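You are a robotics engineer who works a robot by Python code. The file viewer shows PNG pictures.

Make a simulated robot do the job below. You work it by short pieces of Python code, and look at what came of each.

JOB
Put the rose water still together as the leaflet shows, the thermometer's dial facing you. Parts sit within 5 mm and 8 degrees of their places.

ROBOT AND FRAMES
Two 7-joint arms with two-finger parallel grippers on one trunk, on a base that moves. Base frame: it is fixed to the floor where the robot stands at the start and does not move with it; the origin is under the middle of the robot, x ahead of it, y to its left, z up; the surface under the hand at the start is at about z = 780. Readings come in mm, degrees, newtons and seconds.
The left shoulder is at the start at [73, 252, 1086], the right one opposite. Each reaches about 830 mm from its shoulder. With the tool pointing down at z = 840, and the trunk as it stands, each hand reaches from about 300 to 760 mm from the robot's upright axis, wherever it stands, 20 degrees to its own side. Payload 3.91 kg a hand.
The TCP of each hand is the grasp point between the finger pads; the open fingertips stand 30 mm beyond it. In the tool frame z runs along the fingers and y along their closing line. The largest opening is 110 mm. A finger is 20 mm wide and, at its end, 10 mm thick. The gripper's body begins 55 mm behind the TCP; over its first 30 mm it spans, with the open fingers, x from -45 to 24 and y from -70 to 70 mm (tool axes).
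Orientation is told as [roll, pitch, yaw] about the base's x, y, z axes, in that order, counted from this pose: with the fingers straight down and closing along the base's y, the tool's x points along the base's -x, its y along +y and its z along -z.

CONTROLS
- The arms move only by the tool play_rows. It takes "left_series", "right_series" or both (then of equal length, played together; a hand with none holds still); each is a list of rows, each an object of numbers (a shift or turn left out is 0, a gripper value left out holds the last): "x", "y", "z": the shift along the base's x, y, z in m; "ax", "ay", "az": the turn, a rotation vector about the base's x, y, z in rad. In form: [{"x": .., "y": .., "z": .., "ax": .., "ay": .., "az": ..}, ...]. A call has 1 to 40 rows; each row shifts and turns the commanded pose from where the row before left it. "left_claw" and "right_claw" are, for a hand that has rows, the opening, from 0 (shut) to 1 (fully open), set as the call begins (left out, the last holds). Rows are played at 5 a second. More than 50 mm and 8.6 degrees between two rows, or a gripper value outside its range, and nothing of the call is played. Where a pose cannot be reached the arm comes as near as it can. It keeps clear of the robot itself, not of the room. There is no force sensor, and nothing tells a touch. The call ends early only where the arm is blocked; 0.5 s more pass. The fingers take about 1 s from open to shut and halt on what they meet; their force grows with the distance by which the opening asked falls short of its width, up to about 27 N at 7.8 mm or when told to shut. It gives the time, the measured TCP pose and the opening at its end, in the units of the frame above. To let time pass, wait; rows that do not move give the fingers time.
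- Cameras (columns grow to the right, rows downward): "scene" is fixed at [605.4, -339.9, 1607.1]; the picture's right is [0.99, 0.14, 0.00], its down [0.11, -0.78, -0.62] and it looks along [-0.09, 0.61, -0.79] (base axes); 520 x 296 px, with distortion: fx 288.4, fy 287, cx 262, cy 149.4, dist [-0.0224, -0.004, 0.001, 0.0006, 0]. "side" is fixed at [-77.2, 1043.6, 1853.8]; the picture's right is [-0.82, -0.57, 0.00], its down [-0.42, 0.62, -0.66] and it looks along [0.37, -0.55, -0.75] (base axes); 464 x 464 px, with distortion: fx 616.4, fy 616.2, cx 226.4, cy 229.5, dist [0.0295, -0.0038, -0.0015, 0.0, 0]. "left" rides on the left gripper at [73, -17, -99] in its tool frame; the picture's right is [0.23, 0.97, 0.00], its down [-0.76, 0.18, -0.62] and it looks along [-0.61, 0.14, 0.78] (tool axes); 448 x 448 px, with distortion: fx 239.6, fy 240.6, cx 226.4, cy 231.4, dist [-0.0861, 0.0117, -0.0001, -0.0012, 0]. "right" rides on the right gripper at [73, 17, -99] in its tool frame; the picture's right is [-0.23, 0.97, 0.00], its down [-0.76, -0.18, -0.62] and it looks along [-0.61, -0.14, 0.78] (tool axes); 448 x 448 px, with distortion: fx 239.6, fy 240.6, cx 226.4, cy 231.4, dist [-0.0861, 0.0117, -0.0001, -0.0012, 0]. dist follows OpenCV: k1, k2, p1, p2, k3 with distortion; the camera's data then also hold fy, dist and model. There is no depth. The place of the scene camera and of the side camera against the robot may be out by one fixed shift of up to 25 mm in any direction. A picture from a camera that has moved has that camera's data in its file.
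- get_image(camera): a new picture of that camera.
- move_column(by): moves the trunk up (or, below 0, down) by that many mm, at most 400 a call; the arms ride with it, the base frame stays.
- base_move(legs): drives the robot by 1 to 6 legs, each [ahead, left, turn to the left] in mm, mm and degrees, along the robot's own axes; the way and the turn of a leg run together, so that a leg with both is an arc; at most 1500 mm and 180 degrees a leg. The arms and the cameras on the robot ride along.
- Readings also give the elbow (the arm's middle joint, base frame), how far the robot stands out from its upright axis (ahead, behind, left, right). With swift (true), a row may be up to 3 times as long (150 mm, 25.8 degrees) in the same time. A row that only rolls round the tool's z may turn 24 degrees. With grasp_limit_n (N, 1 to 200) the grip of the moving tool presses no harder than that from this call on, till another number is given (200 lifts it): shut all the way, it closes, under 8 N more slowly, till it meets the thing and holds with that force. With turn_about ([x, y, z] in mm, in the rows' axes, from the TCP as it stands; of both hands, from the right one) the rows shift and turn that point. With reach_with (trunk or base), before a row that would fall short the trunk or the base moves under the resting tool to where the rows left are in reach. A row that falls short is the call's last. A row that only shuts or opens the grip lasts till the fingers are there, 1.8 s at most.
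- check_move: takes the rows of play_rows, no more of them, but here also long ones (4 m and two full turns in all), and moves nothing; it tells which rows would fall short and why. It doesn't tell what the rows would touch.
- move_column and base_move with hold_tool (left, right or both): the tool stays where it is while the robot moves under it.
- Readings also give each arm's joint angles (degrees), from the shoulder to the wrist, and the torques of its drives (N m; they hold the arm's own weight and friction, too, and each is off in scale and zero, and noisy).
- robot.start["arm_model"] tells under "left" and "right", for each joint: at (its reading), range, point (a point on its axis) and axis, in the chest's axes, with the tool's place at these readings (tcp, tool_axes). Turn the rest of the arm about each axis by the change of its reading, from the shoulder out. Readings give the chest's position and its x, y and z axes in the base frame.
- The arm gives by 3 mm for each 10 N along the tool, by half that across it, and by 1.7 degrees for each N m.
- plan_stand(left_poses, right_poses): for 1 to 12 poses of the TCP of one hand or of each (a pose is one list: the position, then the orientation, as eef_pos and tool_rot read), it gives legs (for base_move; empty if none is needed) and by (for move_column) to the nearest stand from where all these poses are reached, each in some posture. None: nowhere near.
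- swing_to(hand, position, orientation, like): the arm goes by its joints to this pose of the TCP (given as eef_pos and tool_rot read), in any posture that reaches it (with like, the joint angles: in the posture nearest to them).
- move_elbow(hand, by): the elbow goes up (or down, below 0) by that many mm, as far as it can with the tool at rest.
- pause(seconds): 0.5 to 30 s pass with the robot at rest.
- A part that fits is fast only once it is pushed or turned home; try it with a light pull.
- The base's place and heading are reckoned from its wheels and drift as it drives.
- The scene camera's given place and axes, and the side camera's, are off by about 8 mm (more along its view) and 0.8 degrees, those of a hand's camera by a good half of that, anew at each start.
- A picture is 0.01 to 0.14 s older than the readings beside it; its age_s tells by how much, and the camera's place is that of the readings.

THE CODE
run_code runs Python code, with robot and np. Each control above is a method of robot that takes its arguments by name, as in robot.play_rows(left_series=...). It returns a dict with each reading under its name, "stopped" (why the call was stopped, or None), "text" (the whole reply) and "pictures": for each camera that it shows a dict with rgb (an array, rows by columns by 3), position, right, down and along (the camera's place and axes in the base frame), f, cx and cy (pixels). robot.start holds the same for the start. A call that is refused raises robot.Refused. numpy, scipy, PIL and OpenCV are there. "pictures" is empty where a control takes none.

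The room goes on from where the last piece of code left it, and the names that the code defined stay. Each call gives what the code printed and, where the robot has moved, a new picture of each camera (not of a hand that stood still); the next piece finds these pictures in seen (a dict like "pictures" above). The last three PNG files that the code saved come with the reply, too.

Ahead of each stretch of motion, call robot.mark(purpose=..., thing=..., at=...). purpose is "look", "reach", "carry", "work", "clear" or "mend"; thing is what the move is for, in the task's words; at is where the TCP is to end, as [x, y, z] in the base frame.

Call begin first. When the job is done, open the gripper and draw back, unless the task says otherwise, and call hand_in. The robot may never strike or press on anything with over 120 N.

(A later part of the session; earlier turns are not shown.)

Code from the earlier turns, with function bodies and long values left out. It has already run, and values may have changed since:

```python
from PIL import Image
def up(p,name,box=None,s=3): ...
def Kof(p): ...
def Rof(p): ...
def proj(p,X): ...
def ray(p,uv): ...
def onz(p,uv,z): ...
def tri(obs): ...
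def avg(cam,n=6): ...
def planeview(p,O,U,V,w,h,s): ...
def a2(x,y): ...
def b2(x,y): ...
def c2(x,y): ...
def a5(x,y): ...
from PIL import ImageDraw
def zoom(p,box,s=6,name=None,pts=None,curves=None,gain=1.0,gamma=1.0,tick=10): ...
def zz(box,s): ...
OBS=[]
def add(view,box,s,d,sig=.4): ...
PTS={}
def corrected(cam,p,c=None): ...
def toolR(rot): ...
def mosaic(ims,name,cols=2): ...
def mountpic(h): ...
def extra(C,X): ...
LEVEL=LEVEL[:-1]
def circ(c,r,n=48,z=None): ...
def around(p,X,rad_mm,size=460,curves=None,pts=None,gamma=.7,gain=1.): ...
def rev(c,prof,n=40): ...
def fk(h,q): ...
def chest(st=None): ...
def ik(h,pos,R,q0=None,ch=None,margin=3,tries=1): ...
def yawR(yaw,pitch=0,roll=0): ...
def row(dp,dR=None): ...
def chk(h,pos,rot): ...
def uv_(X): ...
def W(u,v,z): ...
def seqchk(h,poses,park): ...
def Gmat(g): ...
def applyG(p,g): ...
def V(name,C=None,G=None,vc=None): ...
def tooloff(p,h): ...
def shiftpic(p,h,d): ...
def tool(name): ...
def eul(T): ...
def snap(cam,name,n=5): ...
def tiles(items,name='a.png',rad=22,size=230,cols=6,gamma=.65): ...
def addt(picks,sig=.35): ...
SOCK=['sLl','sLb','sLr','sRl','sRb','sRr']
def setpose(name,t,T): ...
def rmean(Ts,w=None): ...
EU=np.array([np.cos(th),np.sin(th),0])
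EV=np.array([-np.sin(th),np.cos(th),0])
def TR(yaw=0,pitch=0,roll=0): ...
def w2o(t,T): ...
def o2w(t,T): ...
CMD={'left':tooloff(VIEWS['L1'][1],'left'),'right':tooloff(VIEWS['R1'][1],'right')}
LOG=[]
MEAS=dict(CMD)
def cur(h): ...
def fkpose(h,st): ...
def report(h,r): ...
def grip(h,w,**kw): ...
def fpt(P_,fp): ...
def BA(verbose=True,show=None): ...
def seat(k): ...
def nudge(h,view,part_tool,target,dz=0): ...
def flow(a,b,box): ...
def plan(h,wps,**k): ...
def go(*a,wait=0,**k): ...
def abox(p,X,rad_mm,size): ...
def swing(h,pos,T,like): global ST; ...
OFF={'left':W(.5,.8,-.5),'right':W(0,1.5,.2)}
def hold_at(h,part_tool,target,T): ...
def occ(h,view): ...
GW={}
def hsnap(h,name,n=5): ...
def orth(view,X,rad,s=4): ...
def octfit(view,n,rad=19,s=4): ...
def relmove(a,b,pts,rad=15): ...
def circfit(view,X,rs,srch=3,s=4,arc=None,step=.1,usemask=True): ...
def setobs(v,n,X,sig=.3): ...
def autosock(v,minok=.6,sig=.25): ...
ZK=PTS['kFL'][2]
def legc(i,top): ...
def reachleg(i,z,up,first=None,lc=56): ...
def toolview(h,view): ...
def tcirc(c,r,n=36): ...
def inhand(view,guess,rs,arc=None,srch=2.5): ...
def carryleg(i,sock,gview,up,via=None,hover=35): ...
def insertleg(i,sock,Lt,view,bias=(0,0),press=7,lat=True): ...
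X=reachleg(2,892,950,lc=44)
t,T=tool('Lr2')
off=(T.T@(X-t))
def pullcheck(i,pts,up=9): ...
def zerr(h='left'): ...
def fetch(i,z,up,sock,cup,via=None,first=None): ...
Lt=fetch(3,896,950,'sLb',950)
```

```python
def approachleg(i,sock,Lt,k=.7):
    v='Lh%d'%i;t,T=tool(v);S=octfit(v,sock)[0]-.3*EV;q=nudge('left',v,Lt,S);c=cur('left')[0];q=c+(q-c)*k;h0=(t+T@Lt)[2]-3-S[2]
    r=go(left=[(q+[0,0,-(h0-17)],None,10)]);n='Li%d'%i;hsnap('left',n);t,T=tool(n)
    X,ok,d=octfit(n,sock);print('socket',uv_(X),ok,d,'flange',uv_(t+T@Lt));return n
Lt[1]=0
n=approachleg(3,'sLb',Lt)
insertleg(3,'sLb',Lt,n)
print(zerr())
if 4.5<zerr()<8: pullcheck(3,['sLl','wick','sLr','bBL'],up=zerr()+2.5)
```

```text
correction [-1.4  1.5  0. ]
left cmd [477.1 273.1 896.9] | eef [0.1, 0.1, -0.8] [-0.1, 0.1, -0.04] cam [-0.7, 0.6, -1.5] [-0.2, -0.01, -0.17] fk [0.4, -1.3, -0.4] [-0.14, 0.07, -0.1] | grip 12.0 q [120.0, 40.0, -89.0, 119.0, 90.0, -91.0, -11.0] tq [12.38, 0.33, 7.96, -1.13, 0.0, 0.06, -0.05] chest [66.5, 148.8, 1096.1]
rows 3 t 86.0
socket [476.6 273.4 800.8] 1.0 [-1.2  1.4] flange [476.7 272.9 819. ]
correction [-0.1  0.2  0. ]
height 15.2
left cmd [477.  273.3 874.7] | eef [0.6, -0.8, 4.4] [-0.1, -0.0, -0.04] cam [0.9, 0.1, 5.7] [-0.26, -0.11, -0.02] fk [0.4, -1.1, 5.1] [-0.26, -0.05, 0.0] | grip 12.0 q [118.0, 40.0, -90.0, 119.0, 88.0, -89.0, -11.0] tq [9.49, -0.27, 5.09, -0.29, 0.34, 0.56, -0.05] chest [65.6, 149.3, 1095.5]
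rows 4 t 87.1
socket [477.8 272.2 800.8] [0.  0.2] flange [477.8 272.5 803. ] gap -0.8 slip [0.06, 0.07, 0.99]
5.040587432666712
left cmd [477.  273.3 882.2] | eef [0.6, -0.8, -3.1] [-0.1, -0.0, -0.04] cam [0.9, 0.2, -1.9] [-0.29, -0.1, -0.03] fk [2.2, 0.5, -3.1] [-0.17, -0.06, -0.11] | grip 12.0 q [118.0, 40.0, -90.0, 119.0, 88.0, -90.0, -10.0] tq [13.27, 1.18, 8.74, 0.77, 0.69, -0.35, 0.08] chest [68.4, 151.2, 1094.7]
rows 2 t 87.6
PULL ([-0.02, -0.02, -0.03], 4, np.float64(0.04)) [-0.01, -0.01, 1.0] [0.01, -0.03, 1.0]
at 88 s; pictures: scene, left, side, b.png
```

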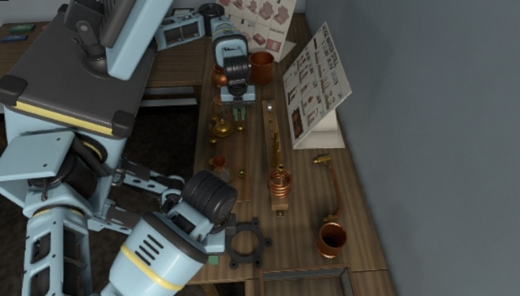

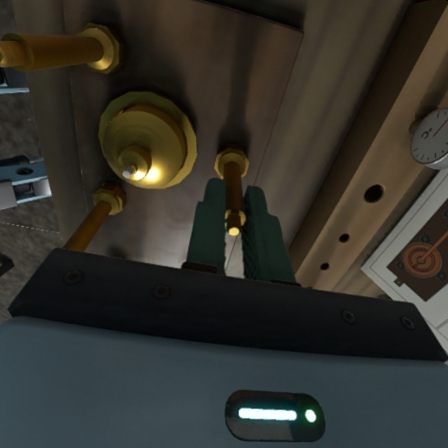

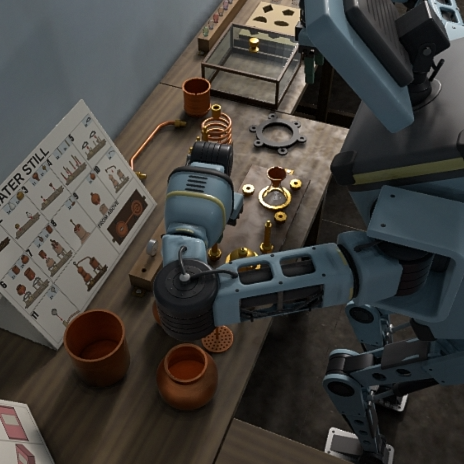

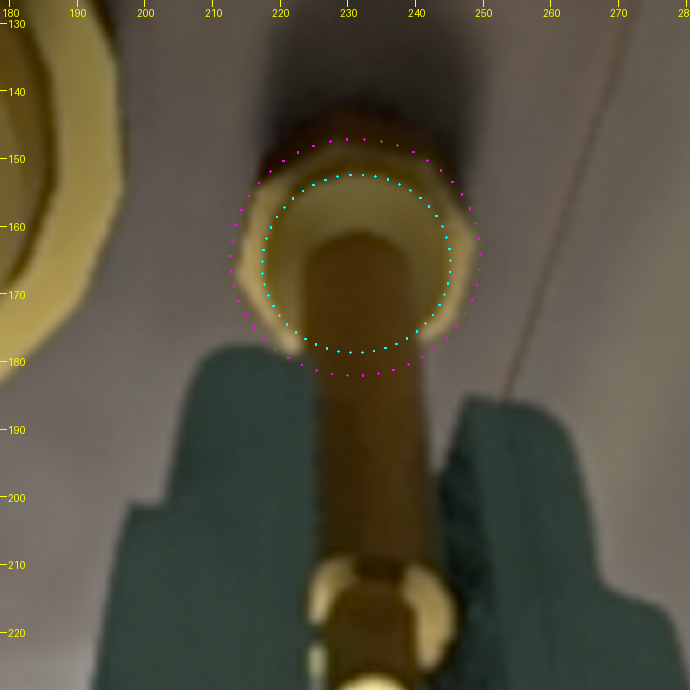

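```python
Lt=fetch(4,918,985,'sRl',980,first=945)
```

```text
left cmd [592.4 121.9 918.6] | eef [0.2, -1.1, 0.1] [-0.0, 0.1, -0.04] cam [-0.9, -0.8, -0.2] [-0.15, -0.01, -0.12] fk [0.1, 0.4, -1.0] [-0.12, 0.04, 0.05] | grip 44.0 q [123.0, 8.0, -89.0, 76.0, 92.0, -92.0, -22.0] tq [15.52, 1.59, 7.82, -0.85, -0.02, 0.16, -0.04] chest [66.6, 150.1, 1095.4]
rows 15 t 91.5
Lr4 [('sRb', [0.4, -0.4]), ('sRr', [0.1, -0.5])]
0.97 [0.4, 0.1] flange in tool [ 1.5  0.3 99.2]
left cmd [592.4 121.9 918.6] | eef [0.3, -1.0, 0.1] [-0.0, 0.1, -0.04] cam [-0.9, -0.7, -0.2] [-0.16, -0.01, -0.12] fk [0.1, 0.5, -1.0] [-0.12, 0.04, 0.05] | grip 12.5 q [123.0, 8.0, -89.0, 76.0, 92.0, -92.0, -22.0] tq [15.44, 0.65, 7.81, -1.27, 0.0, 0.02, -0.06] chest [66.6, 150.2, 1095.4]
rows 1 t 92.3
Lg4 [('sRb', [0.3, -0.4]), ('sRr', [0.1, -0.6])]
flange in tool [ 0.9  0.1 99.2] 0.94
left cmd [379.6 118.  938.6] | eef [0.6, 0.7, -0.9] [-0.1, 0.2, 0.06] cam [-0.9, 0.7, -1.2] [-0.09, 0.08, -0.03] fk [-0.7, -0.2, -0.6] [-0.07, 0.1, -0.06] | grip 12.5 q [126.0, 12.0, -87.0, 120.0, 96.0, -91.0, 18.0] tq [12.5, 1.95, 8.29, -1.95, 0.07, -0.1, 0.02] chest [65.5, 149.1, 1099.4]
rows 13 t 95.4
Lh4 [('sLr', [-1.0, 0.5]), ('sRl', [-0.7, 0.7]), ('sRb', [-0.4, 0.8])]
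now [ 1.4  0.8 99.2] 1.07
socket [378.5 119.9 800.8] 1.0 [-0.7  0.7] flange [379.3 119.4 838.4]
at 95 s; pictures: scene, left, side, b.png
```

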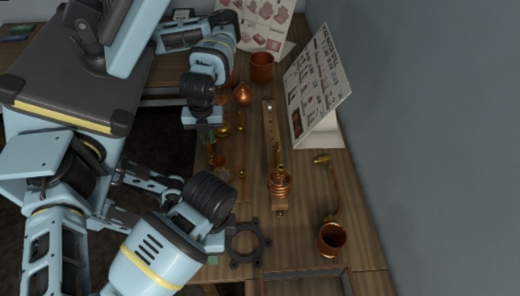

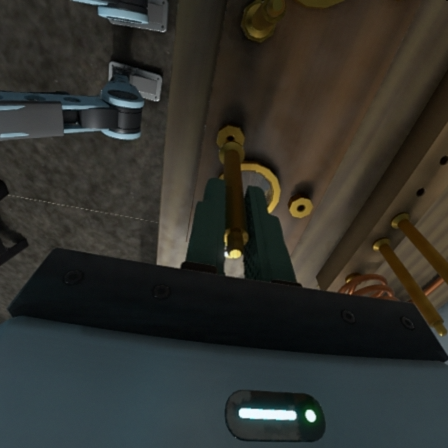

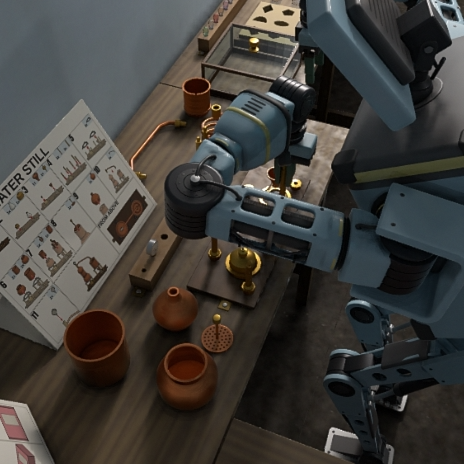

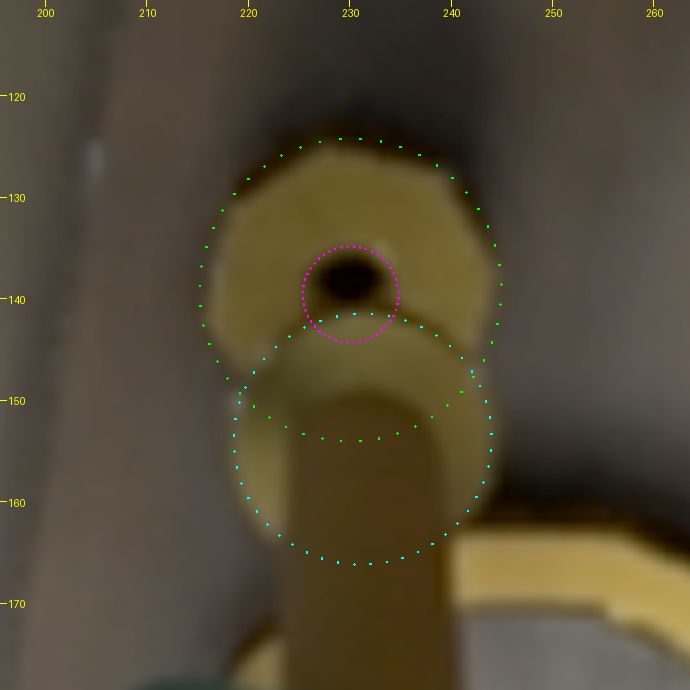

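```python
Lt=np.array([1.0,.55,99.2])
insertleg(4,'sRl',Lt,'Lh4')
print(zerr())
if 4.5<zerr()<8: pullcheck(4,['sRb','sLr','f5','f6'],up=zerr()+2.5)
```

```text
correction [-1.3  0.   0. ]
height 34.5
left cmd [378.3 118.  897.1] | eef [0.5, 0.5, 4.4] [-0.1, 0.1, 0.06] cam [-0.6, 0.6, 4.4] [-0.14, -0.01, -0.12] fk [0.7, 1.5, 5.0] [-0.0, -0.0, 0.03] | grip 12.5 q [122.0, 12.0, -91.0, 120.0, 91.0, -89.0, 18.0] tq [8.81, 0.29, 4.06, -1.01, 0.06, 0.88, -0.03] chest [65.1, 150.3, 1098.7]
rows 6 t 96.8
socket [378.4 119.6 800.8] [-0.8  0.4] flange [378.7 119.4 802.3] gap -1.5 slip [-0.1, 0.44, 0.96]
4.415378436738251
at 97 s; pictures: scene, left, side, b.png
```

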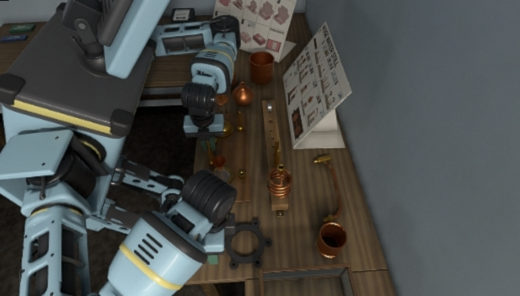

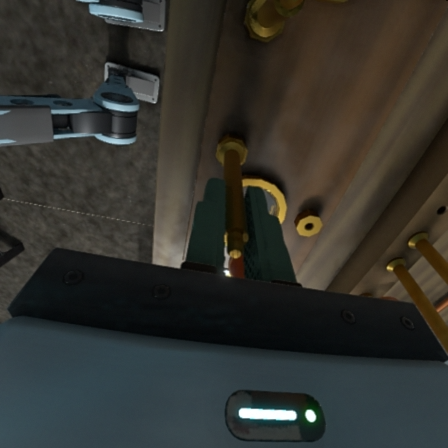

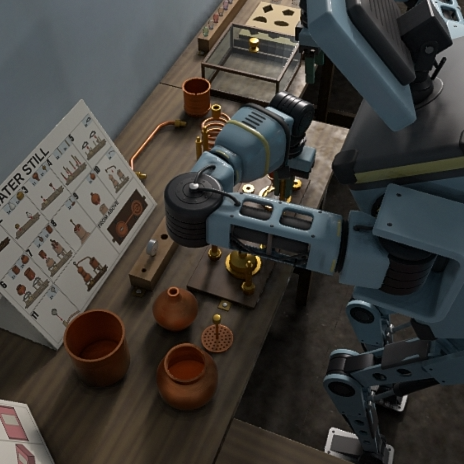

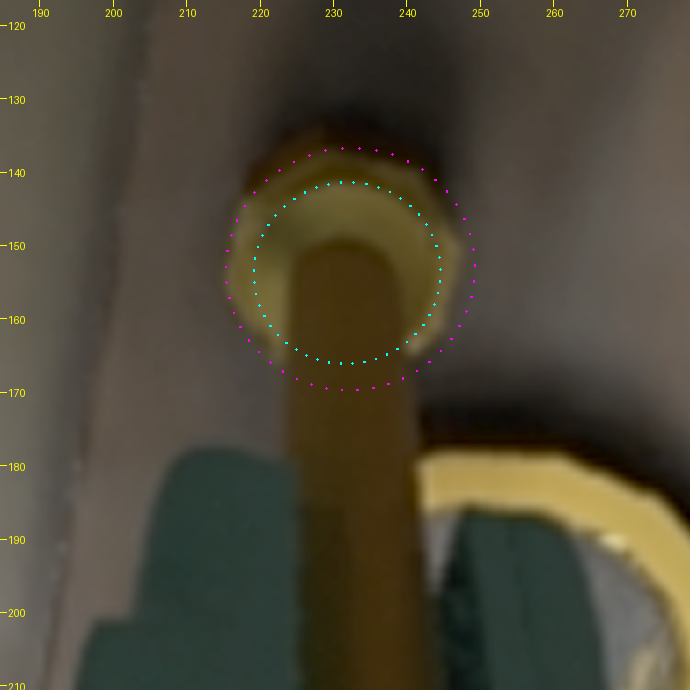

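```python
pullcheck(4,['sRb','sLr','f5','f6'],up=7)
print(zerr())
if zerr()<-1.3: Lt=fetch(5,918,985,'sRr',985,via=W(490,15,985))
```

```text
left cmd [378.3 118.  904.1] | eef [0.6, 0.5, -2.6] [-0.0, 0.1, 0.06] cam [-0.5, 0.5, -2.6] [-0.11, 0.03, -0.13] fk [0.8, 0.6, -0.2] [-0.06, 0.04, -0.08] | grip 12.5 q [122.0, 12.0, -91.0, 120.0, 91.0, -89.0, 18.0] tq [13.08, 0.56, 9.08, -1.03, -0.06, 0.63, 0.05] chest [66.4, 150.2, 1099.8]
rows 2 t 97.3
PULL ([0.1, -0.04, -0.24], 3, np.float64(0.05)) [0.06, -0.01, 1.0] [0.01, -0.08, 1.0]
-2.6075982575489434
left cmd [592.4  83.9 918.6] | eef [0.3, -1.1, 0.4] [-0.0, 0.1, 0.06] cam [-1.1, -0.5, -1.4] [-0.08, 0.0, -0.07] fk [-0.8, -0.4, -1.1] [0.03, 0.01, -0.05] | grip 44.5 q [123.0, 1.0, -89.0, 69.0, 92.0, -92.0, -22.0] tq [15.98, 0.8, 7.18, -1.47, -0.07, 0.13, 0.05] chest [66.4, 149.8, 1093.8]
rows 16 t 101.3
Lr5 [('sRb', [0.2, -0.5]), ('sRr', [0.1, -0.8])]
0.97 [0.3, 0.3] flange in tool [ 1.5  0.3 98.7]
left cmd [592.4  83.9 918.6] | eef [0.4, -1.2, 0.5] [-0.0, 0.1, 0.06] cam [-1.1, -0.6, -1.3] [-0.08, -0.01, -0.06] fk [-0.8, -0.4, -1.1] [0.03, 0.01, -0.05] | grip 12.3 q [123.0, 1.0, -89.0, 69.0, 92.0, -92.0, -22.0] tq [15.73, 1.25, 7.31, -1.04, -0.01, 0.06, -0.02] chest [66.4, 149.8, 1093.8]
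rows 1 t 102.1
Lg5 [('sRb', [0.2, -0.5]), ('sRr', [0.1, -0.9])]
flange in tool [ 0.9  0.  98.8] 0.97
left cmd [379.7   3.9 938.3] | eef [1.2, 0.1, -1.3] [-0.0, 0.1, 0.06] cam [-0.5, 0.5, -2.8] [-0.06, -0.0, -0.22] fk [0.8, -0.4, -1.0] [-0.07, -0.01, -0.05] | grip 12.3 q [126.0, -7.0, -88.0, 99.0, 96.0, -91.0, 17.0] tq [12.07, 1.96, 8.47, -2.45, -0.12, 0.15, -0.07] chest [66.2, 149.4, 1098.0]
rows 14 t 105.4
Lh5 [('sRb', [-1.2, 0.2]), ('sRr', [-0.9, 0.5])]
now [ 1.3 -0.3 98.8] 1.07
socket [378.4   5.6 800.9] 1.0 [-0.9  0.5] flange [380.    5.1 837.4]
at 105 s; pictures: scene, left, side, b.png
```

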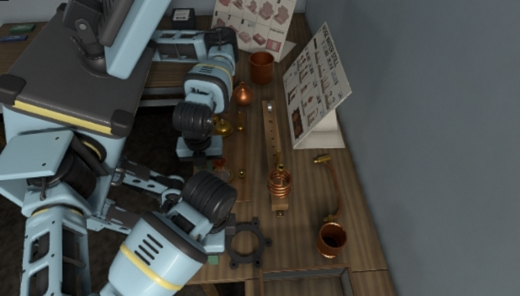

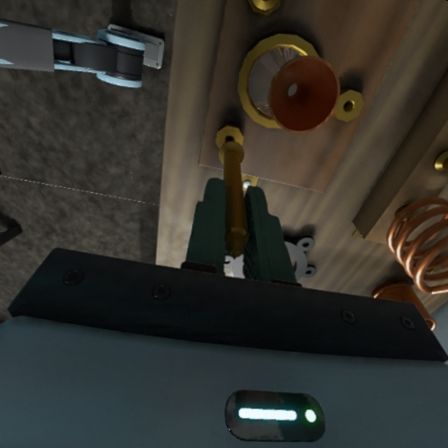

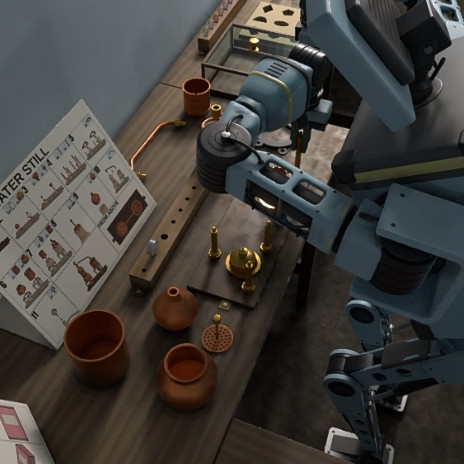

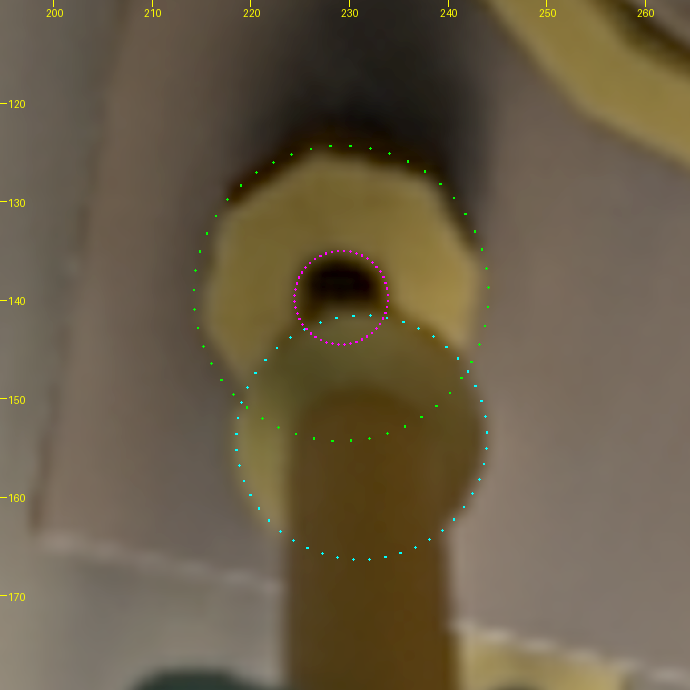

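```python
Lt=np.array([1.0,0,98.8])
insertleg(5,'sRr',Lt,'Lh5',press=8.3)
print(zerr())
if 4.3<zerr()<8: pullcheck(5,['sRb','funnel','bFR','bBR'],up=zerr()+2.5)
```

```text
correction [-1.6  0.1  0. ]
height 33.6
left cmd [378.1   4.  896.4] | eef [1.0, 0.1, 6.4] [-0.1, -0.2, 0.06] cam [0.7, 0.7, 5.6] [0.02, -0.05, 0.02] fk [0.9, 0.0, 6.4] [-0.03, -0.14, -0.01] | grip 12.3 q [124.0, -8.0, -92.0, 99.0, 92.0, -88.0, 17.0] tq [8.0, -0.91, 4.01, 0.04, 0.32, 0.79, 0.06] chest [65.9, 149.7, 1098.2]
rows 6 t 106.7
socket [379.1   5.1 800.9] [-0.2  0. ] flange [379.2   5.3 803.6] gap -0.3 slip [-0.37, -10.84, 0.8]
5.991704635377687
left cmd [378.1   4.  904.9] | eef [1.0, 0.1, -2.1] [-0.1, -0.2, 0.06] cam [0.8, 0.6, -3.0] [0.01, -0.03, 0.02] fk [1.2, -0.2, -1.7] [-0.09, -0.05, 0.07] | grip 12.3 q [124.0, -7.0, -91.0, 100.0, 92.0, -88.0, 17.0] tq [13.5, 1.38, 10.93, -0.28, 0.45, -0.08, 0.06] chest [67.1, 149.3, 1098.4]
rows 2 t 107.3
PULL ([0.0, 0.0, -0.03], 4, np.float64(0.06)) [-0.05, 0.05, 1.0] [0.06, 0.02, 1.0]
at 107 s; pictures: scene, left, side, b.png
```

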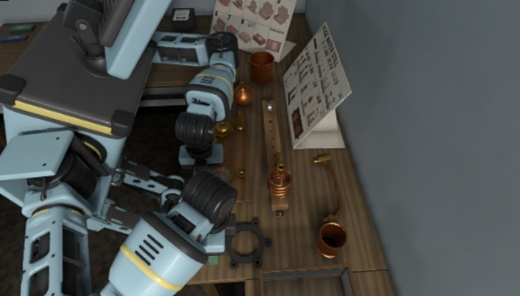

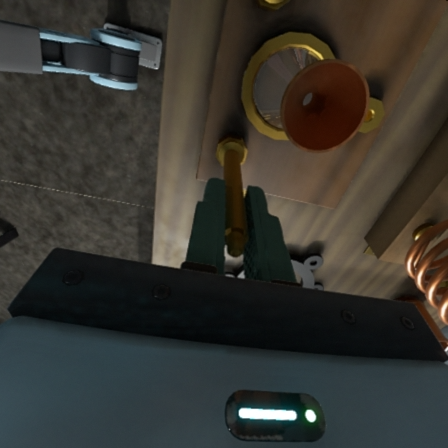

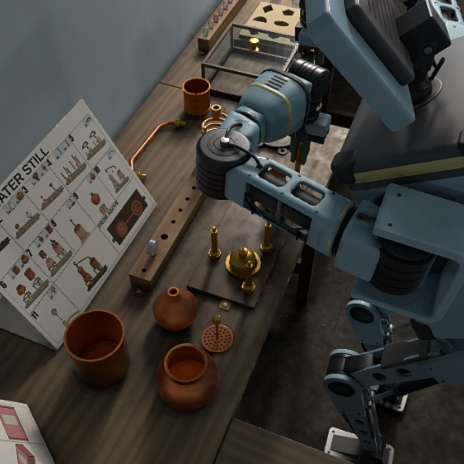

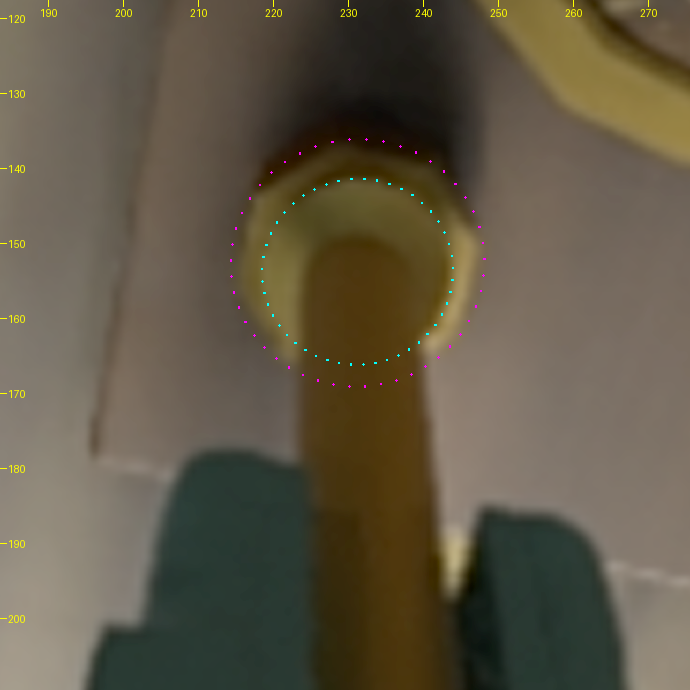

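```python
Lt=fetch(6,918,988,'sRb',980)
```

```text
left cmd [592.4  45.9 918.6] | eef [-0.1, -0.3, -0.1] [-0.1, -0.2, 0.06] cam [-0.1, 0.8, -2.2] [-0.03, -0.11, 0.0] fk [-0.7, -1.2, -1.6] [0.03, -0.1, -0.03] | grip 44.4 q [123.0, -6.0, -89.0, 61.0, 91.0, -91.0, -23.0] tq [15.44, 1.75, 6.71, -0.78, -0.05, 0.08, 0.02] chest [66.0, 148.9, 1096.9]
rows 16 t 111.3
Lr6 [('sRb', [0.3, 0.4]), ('sRr', [0.6, 0.8])]
1.06 [0.1, 1.3] flange in tool [ 1.5 -0.6 98.1]
left cmd [592.4  45.9 918.6] | eef [-0.2, -0.3, -0.1] [-0.1, -0.2, -0.04] cam [-0.1, 0.7, -2.2] [-0.05, -0.09, -0.0] fk [-0.8, -1.5, -1.1] [-0.07, -0.08, -0.04] | grip 12.6 q [123.0, -6.0, -89.0, 61.0, 91.0, -91.0, -23.0] tq [15.34, 1.09, 6.89, -1.22, -0.07, 0.05, 0.0] chest [66.0, 148.9, 1096.9]
rows 1 t 112.1
Lg6 [('sRb', [0.3, 0.4]), ('sRr', [0.7, 1.0])]
flange in tool [ 0.8 -0.1 98.1] 1.0
left cmd [478.4  61.1 937.5] | eef [1.1, 1.0, -0.7] [-0.1, -0.2, -0.04] cam [-0.4, -0.7, -0.7] [-0.04, -0.07, 0.08] fk [1.2, -1.3, 1.2] [0.06, -0.04, 0.03] | grip 12.6 q [126.0, 3.0, -88.0, 93.0, 95.0, -92.0, 0.0] tq [14.52, 1.5, 8.57, -2.02, -0.04, 0.09, -0.01] chest [67.5, 148.4, 1096.0]
rows 11 t 114.7
Lh6 [('sRl', [0.0, 0.4]), ('sRb', [0.0, 1.0]), ('sRr', [0.5, 1.2])]
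now [ 1.3 -0.2 98.1] 1.1
socket [477.8  63.2 800.8] 1.0 [0. 1.] flange [478.9  61.9 838.7]
at 115 s; pictures: scene, left, side, b.png
```

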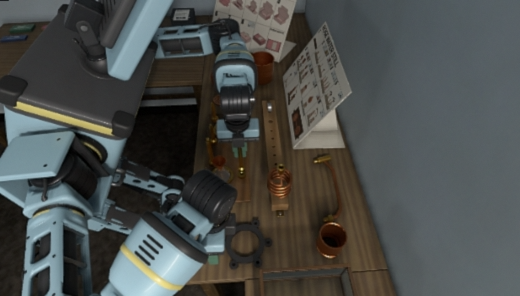

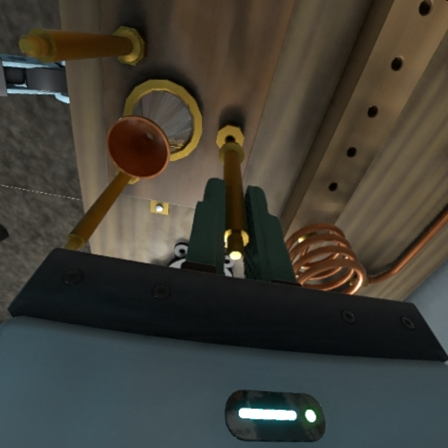

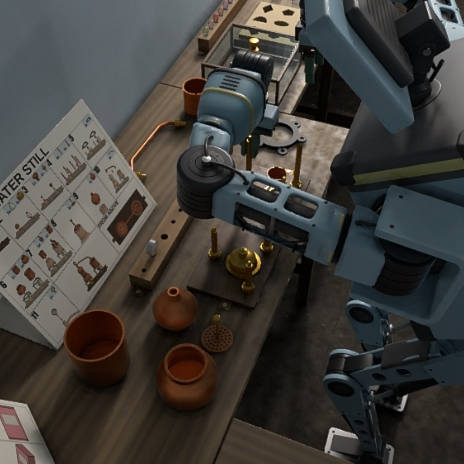

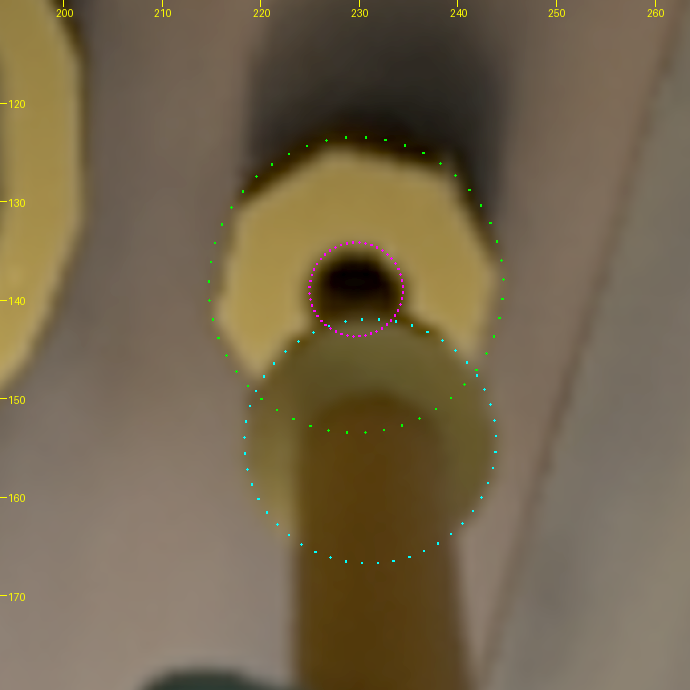

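```python
Lt=np.array([.9,-.1,98.3])
insertleg(6,'sRb',Lt,'Lh6',press=7.5)
print(zerr())
if 4.3<zerr()<8.5: pullcheck(6,['sRl','funnel','scR','f5'],up=zerr()+2.5)
```

```text
correction [-1.1  0.9  0. ]
height 34.7
left cmd [477.3  62.  895.3] | eef [0.1, -0.0, 6.5] [0.0, -0.3, 0.06] cam [-0.4, -0.4, 5.1] [-0.08, -0.18, -0.01] fk [0.3, -1.4, 7.4] [0.09, -0.18, 0.11] | grip 12.6 q [122.0, 3.0, -90.0, 93.0, 91.0, -90.0, 0.0] tq [8.36, -0.78, 3.66, -0.14, 0.5, 0.85, -0.06] chest [65.9, 148.7, 1096.3]
rows 6 t 116.0
socket [477.5  62.3 800.8] [-0.3  0.1] flange [477.5  62.6 802.8] gap -1.0 slip [0.07, 0.02, 1.0]
5.792843330926871
left cmd [477.3  62.  903.6] | eef [0.2, 0.0, -1.8] [-0.1, -0.2, 0.06] cam [-0.3, -0.3, -3.2] [-0.12, -0.14, -0.01] fk [1.7, -0.4, -1.2] [0.02, -0.11, 0.1] | grip 12.6 q [122.0, 3.0, -90.0, 94.0, 91.0, -90.0, 1.0] tq [14.96, 1.07, 9.63, 0.09, 0.37, -0.07, 0.06] chest [68.4, 150.1, 1095.4]
rows 2 t 116.7
PULL ([-0.0, 0.02, -0.0], 4, np.float64(0.11)) [0.01, -0.06, 1.0] [-0.02, -0.03, 1.0]
at 117 s; pictures: scene, left, side, b.png
```

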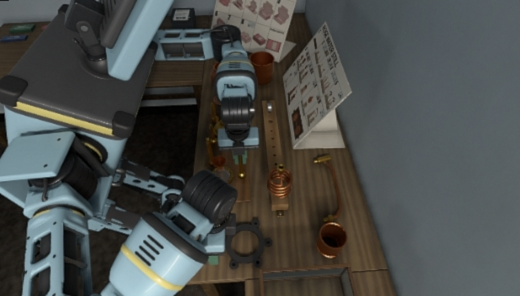

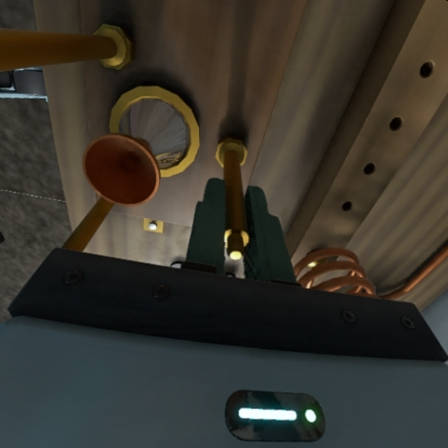

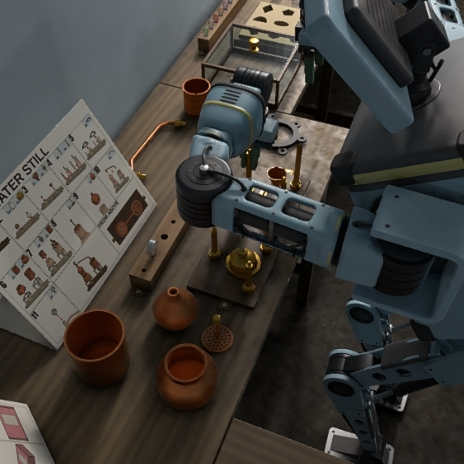

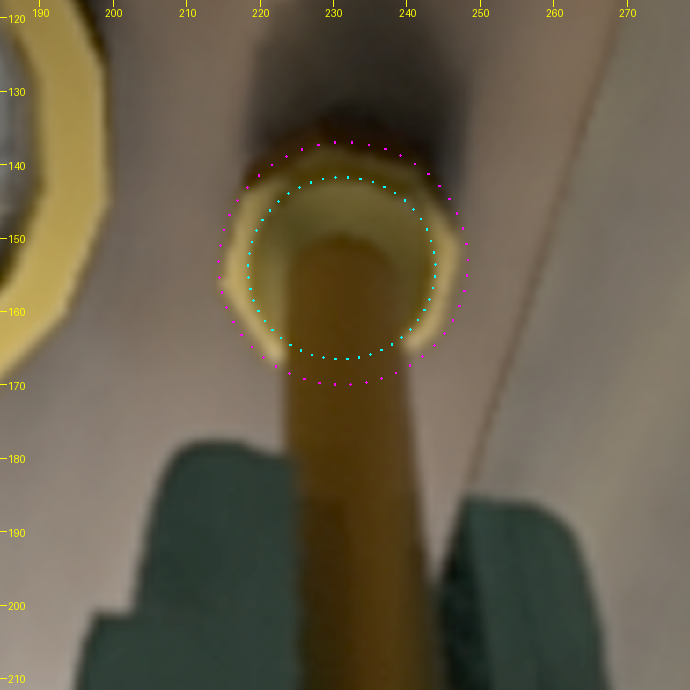

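```python
OBS[:]=[o for o in OBS if not(o[0] in('Lg1','Lg2','Lg3','Lg4','Lg5','Lg6','Li1'))]
OBS[:]=[o for o in OBS if not((o[0]=='Lh3' and o[1] in('sLl','sLr')) or (o[0]=='Lh4' and o[1]=='sLr') or (o[0]=='Lh6' and o[1] in('sRl','sRr')) or (o[0]=='Lr6' and o[1]=='sRr'))]
snap('right','R12');GW['R12']=70
lg=[l for l in LOG if l[0]=='right'][-1];setpose('R12',(lg[3]+lg[5])/2,rmean([lg[4],lg[6]]))
tiles([('R12',['e1','e2','e3','e4','e5','e6','scR','sRr']),('R8',['e6']),('R7',['e1','e2','e3','e6'])],size=230,cols=6,rad=18)
r0=zz((105,80),6)
print('case top',uv_(tri([(V('R0'),r0(357,942)),(V('sd0'),zz((120,65),6)(944,97)),(V('sc0'),a2(362,1080))])[0]))
print('case foot',uv_(onz(V('R0'),r0(402,797),779)))
for k in range(1,7): print(k,uv_(PTS['e%d'%k]))
zoom(V('R12'),(170,80,400,280),6,'b.png',gamma=.6)
```

```text
case top [ 520.1 -268.8  870.8]
case foot [ 522.5 -272.1  779. ]
1 [ 449.7 -111.5  785.2]
2 [ 515.  -111.1  790.7]
3 [ 548.5 -168.3  783.9]
4 [ 515.  -225.4  791.3]
5 [ 449.4 -225.2  784. ]
6 [ 416.4 -168.1  790.5]
at 117 s; pictures: a.png, b.png
```

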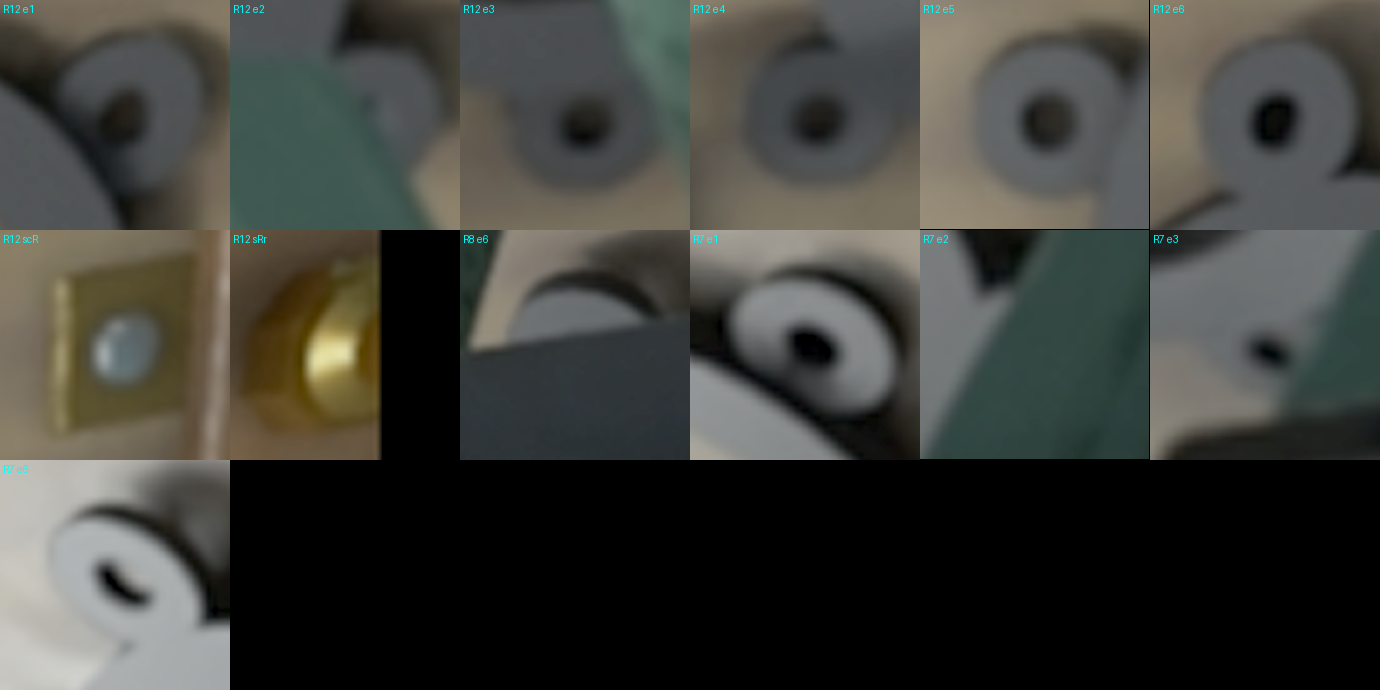

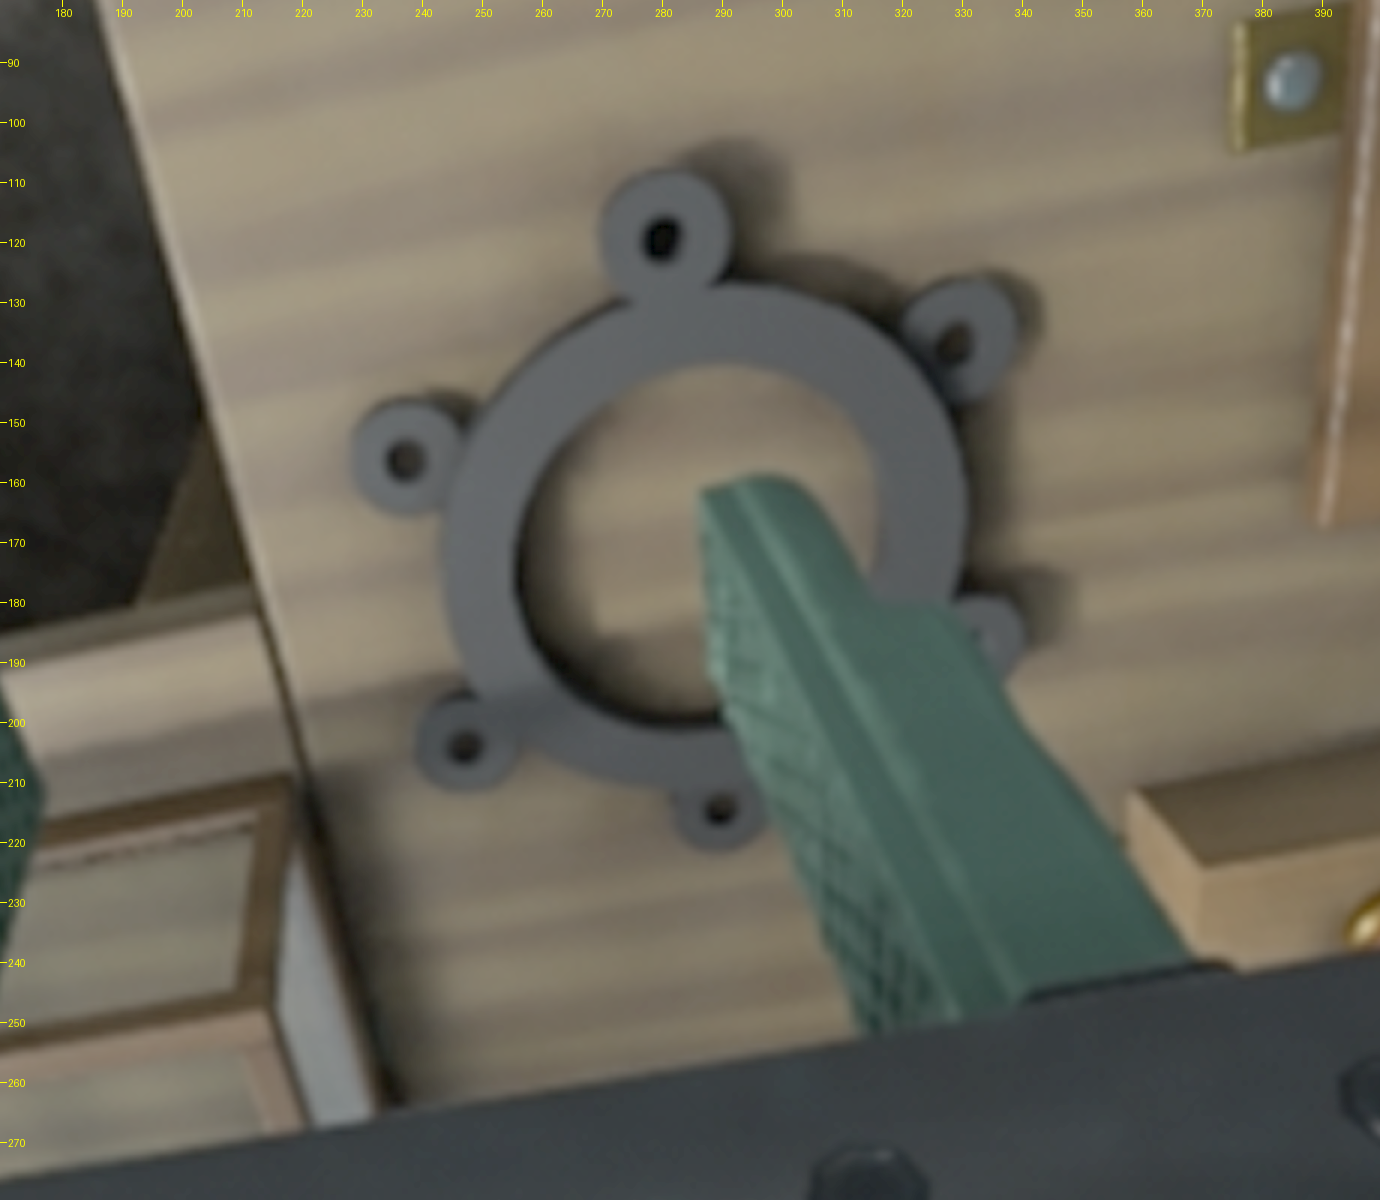

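```python
addt([(127,116,.4),(587,122,.4),(818,117),(1049,119),(1277,119),(125,349,.5),(814,347),(123,584)],sig=.3)
LEVEL+= [['e1','e3','e5'],['e2','e4','e6']]
BA(show=['e1','e2','e3','e4','e5','e6','scR','kFL']+SOCK)
def ringpose(names):
    P_=np.array([PTS[n] for n in names]);c=P_.mean(0);d=[uv_(q-c) for q in P_];a=np.degrees(np.angle(np.sum([np.exp(3j*np.arctan2(q[1],q[0])) for q in d])))/3
    return c,a,np.mean([np.hypot(q[0],q[1]) for q in d])
for ns in(['e2','e4','e6'],['e1','e3','e5'],SOCK[:3],SOCK[3:]): c,a,rr=ringpose(ns);print(uv_(c),round(a,2),round(rr,2))
def dirv(a): return np.cos(np.radians(a))*EU+np.sin(np.radians(a))*EV
c,a,_=ringpose(['e2','e4','e6']);g=c+47.3*dirv(-120);TRg=TR(-30)
p0=cur('left')[0]
robot.mark(purpose='reach',thing='top ring (left hand draws back to the pot)',at=np.r_[g[:2],815].round().tolist())
r=go(left=[(np.r_[p0[:2],990],None,30,30),(W(440,300,1010),TR(-45),48,80),(W(400,560,1000),TR(0),48)],lc=60,
     right=[(np.r_[g[:2],915]-OFF['right'],TRg,30,25),(np.r_[g[:2],845]-OFF['right'],None,20)],rc=34,wait=2)
p=hsnap('right','R13');hsnap('left','L15')
zoom(p,(100,60,448,290),4,'b.png',gamma=.6,tick=20,pts=proj(p,[PTS['e%d'%k] for k in range(1,7)]))
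```

```text
left [-3.54  0.57 -0.36  0.17 -0.12  0.05] [0.22 0.48 0.69 0.09 0.06 0.05]
right [-1.26  3.36  1.78 -0.47  0.15  0.03] [0.24 0.48 0.7  0.09 0.07 0.05]
{1: [0.38, -3.05, -0.25]} finger [-0.27, 0.83, 0.1] res 0.49
rms 0.212 [('R1', 'bBL', [-1.2, 1.7])]
{'Lh5': [0.54, -0.03, 0.41, 0.0, -0.03, 0.01], 'Lr6': [-0.14, -0.29, 0.15, -0.01, 0.01, 0.01], 'Lh6': [0.01, -0.66, 0.18, -0.03, -0.0, 0.0], 'R12': [0.32, -0.27, 0.07, -0.01, -0.02, -0.01]}
e1 [ 449.4 -110.9  784.5] [0.8 0.7 1. ]; e2 [ 514.9 -111.   790.7] [0.9 0.8 1. ]; e3 [ 548.1 -168.1  784.5] [1.  0.8 1. ]; e4 [ 514.9 -225.4  790.7] [0.9 0.8 1. ]; e5 [ 449.1 -225.1  784.5] [0.9 0.7 1. ]; e6 [ 416.1 -167.9  790.6] [0.8 0.7 0.9]; scR [412.2 -44.9 784.3] [0.7 0.7 0.9]; kFL [566.5 400.9 816.2] [0.8 0.7 1. ]; sLl [379.2 329.1 800.6] [0.6 0.6 0.8]; sLb [477.9 272.1 800.6] [0.6 0.6 0.8]; sLr [379.1 215.  800.7] [0.6 0.6 0.8]; sRl [379.1 119.3 800.6] [0.6 0.6 0.8]; sRb [477.9  62.2 800.6] [0.6 0.6 0.8]; sRr [379.2   5.1 800.7] [0.6 0.6 0.8]; 
[ 482.  -168.1  790.7] 59.91 65.93
[ 482.2 -168.1  784.5] -0.11 65.94
[412.1 272.1 800.6] -0.01 65.85
[412.1  62.2 800.6] 0.02 65.86
left cmd [ 400.  560. 1000.] | eef [-0.6, 0.5, 0.4] [-0.1, -0.0, -0.15] cam [-1.6, -1.7, -1.4] [-0.12, -0.03, -0.24] fk [-1.3, -1.1, -0.7] [-0.12, 0.02, -0.17] | grip 59.7 q [128.0, 90.0, -78.0, 125.0, 102.0, -106.0, 37.0] tq [6.05, -1.92, 7.18, -2.07, 0.06, -0.01, 0.03] chest [65.5, 149.0, 1098.9]
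right cmd [ 458.3 -210.6  844.8] | eef [-0.5, 3.3, 0.8] [0.17, -0.1, -0.15] cam [-1.2, 2.2, 1.2] [0.19, -0.24, 0.01] fk [-1.5, 1.6, 0.8] [0.12, -0.17, -0.05] | grip 34.4 q [113.0, 71.0, -91.0, 123.0, -97.0, 84.0, -98.0] tq [12.87, 0.99, 7.36, 0.44, -0.01, 0.03, -0.02] chest [65.5, 149.0, 1098.9]
rows 19 t 121.8
at 122 s; pictures: scene, right, left, side, b.png
```

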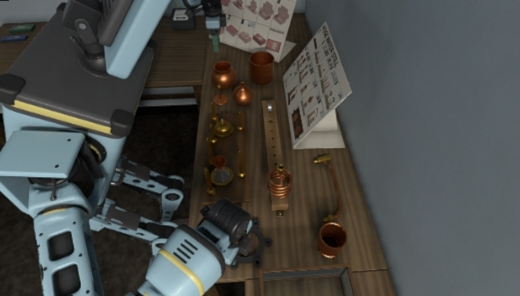

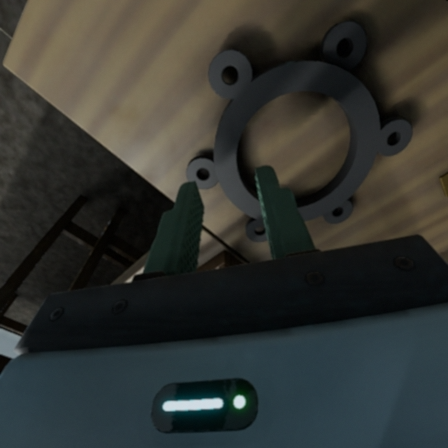

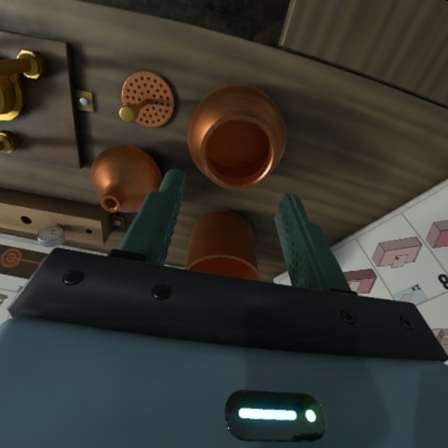

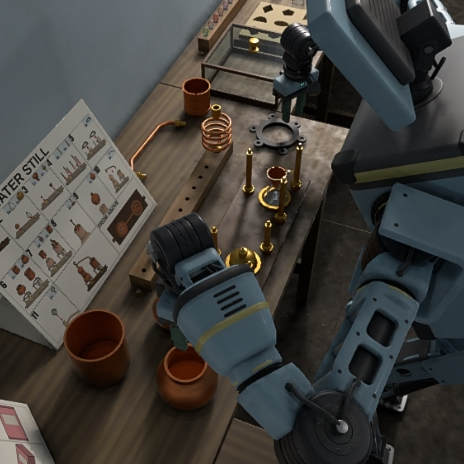

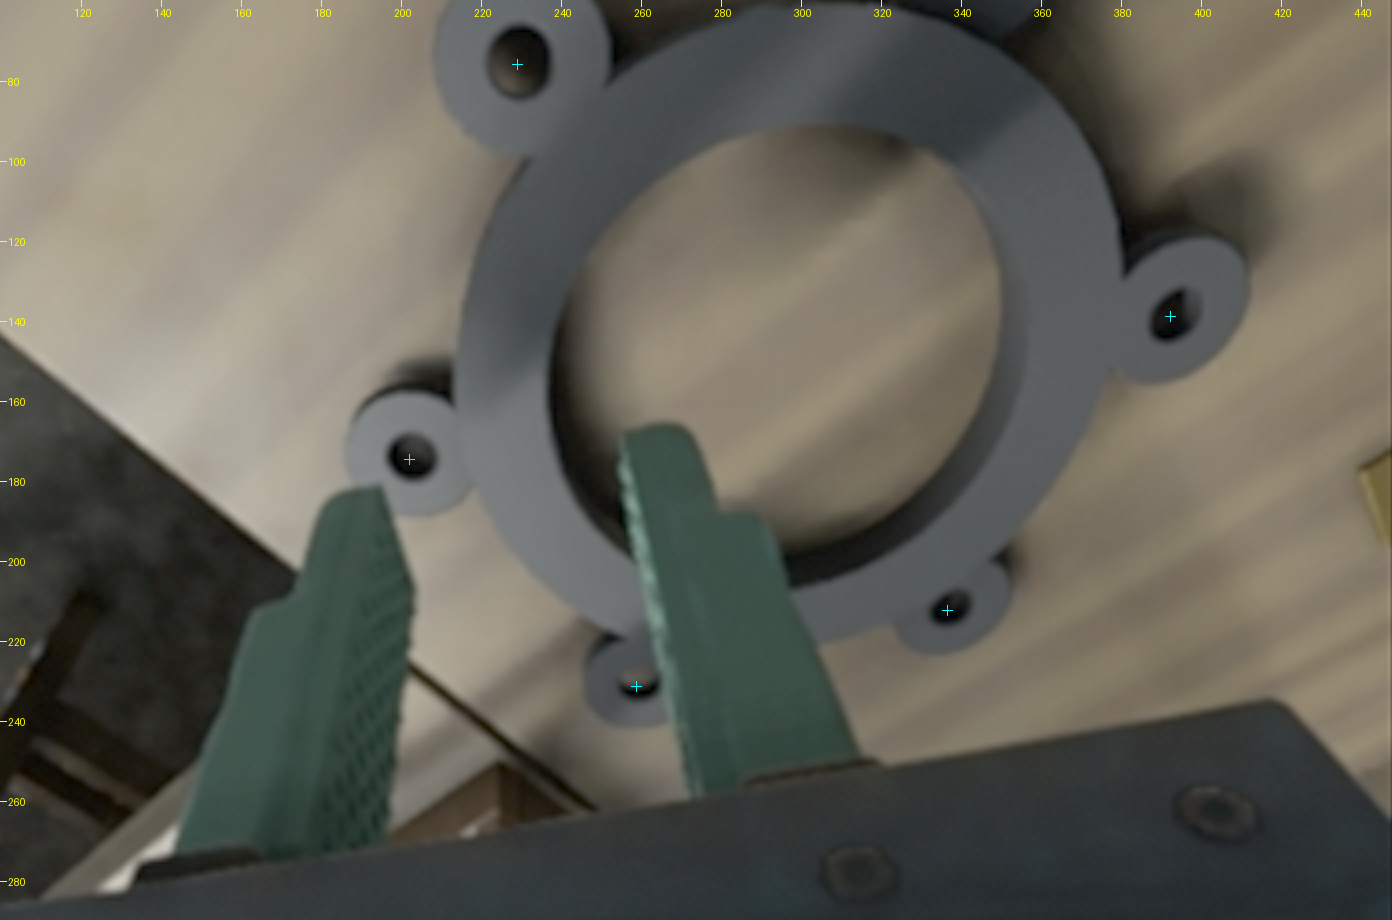

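```python
ims=[]
for k in range(1,7):
    n='e%d'%k;X,sc_,d=circfit('R13',PTS[n],[(4.3,1),(12.3,0)],srch=2);print(n,sc_,d)
    im,ok=orth('R13',X,18,12);I=Image.fromarray(np.clip(255*(np.clip(im,0,255)/255)**.5,0,255).astype(np.uint8));dd=ImageDraw.Draw(I)
    for rr in(4.3,12.3): dd.ellipse([216-12*rr,216-12*rr,216+12*rr,216+12*rr],outline=(0,255,255))
    ims.append(I)
    if k!=4: setobs('R13',n,X,.3)
mosaic(ims,'a.png',3)
BA(show=['e1','e2','e3','e4','e5','e6'])
t,T=tool('R13');print(uv_(t),uv_(cur('right')[0]))
for ns in(['e2','e4','e6'],['e1','e3','e5']): c,a,rr=ringpose(ns);print(uv_(c),round(a,2),round(rr,2),T.T@(c-t))
```

```text
e1 1.13 [-0.1, 0.7]
e2 1.17 [0.3, 0.9]
e3 0.96 [-0.1, 0.8]
e4 0.7 [-0.2, 1.0]
e5 1.29 [0.0, 0.7]
e6 1.23 [0.1, 0.4]
left [-3.54  0.58 -0.33  0.17 -0.12  0.05] [0.22 0.48 0.69 0.09 0.06 0.05]
right [-1.25  3.37  1.85 -0.47  0.15  0.03] [0.23 0.47 0.7  0.09 0.07 0.05]
{1: [0.36, -3.08, -0.25]} finger [-0.27, 0.81, 0.08] res 0.49
rms 0.211 [('R1', 'bBL', [-1.2, 1.7])]
{'Lr6': [-0.15, -0.27, 0.15, -0.01, 0.01, 0.01], 'Lh6': [0.02, -0.65, 0.18, -0.03, -0.0, 0.0], 'R12': [0.32, -0.16, 0.03, -0.01, -0.02, -0.0], 'R13': [0.06, -0.45, -0.01, -0.02, -0.0, -0.02]}
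e1 [ 449.3 -110.8  784.6] [0.7 0.6 0.9]; e2 [ 514.9 -110.7  790.8] [0.8 0.7 0.9]; e3 [ 547.9 -167.9  784.6] [0.9 0.7 0.9]; e4 [ 514.8 -225.3  790.8] [0.9 0.7 0.9]; e5 [ 449.  -225.   784.6] [0.8 0.7 0.9]; e6 [ 416.2 -167.9  790.7] [0.8 0.6 0.9]; 
[ 457.4 -208.3  845.8] [ 458.3 -210.6  844.8]
[ 482.  -168.   790.8] 59.94 65.96 [-1.  47.  55.2]
[ 482.1 -167.9  784.6] -0.07 65.9 [-1.1 47.1 61.4]
at 122 s; pictures: a.png
```

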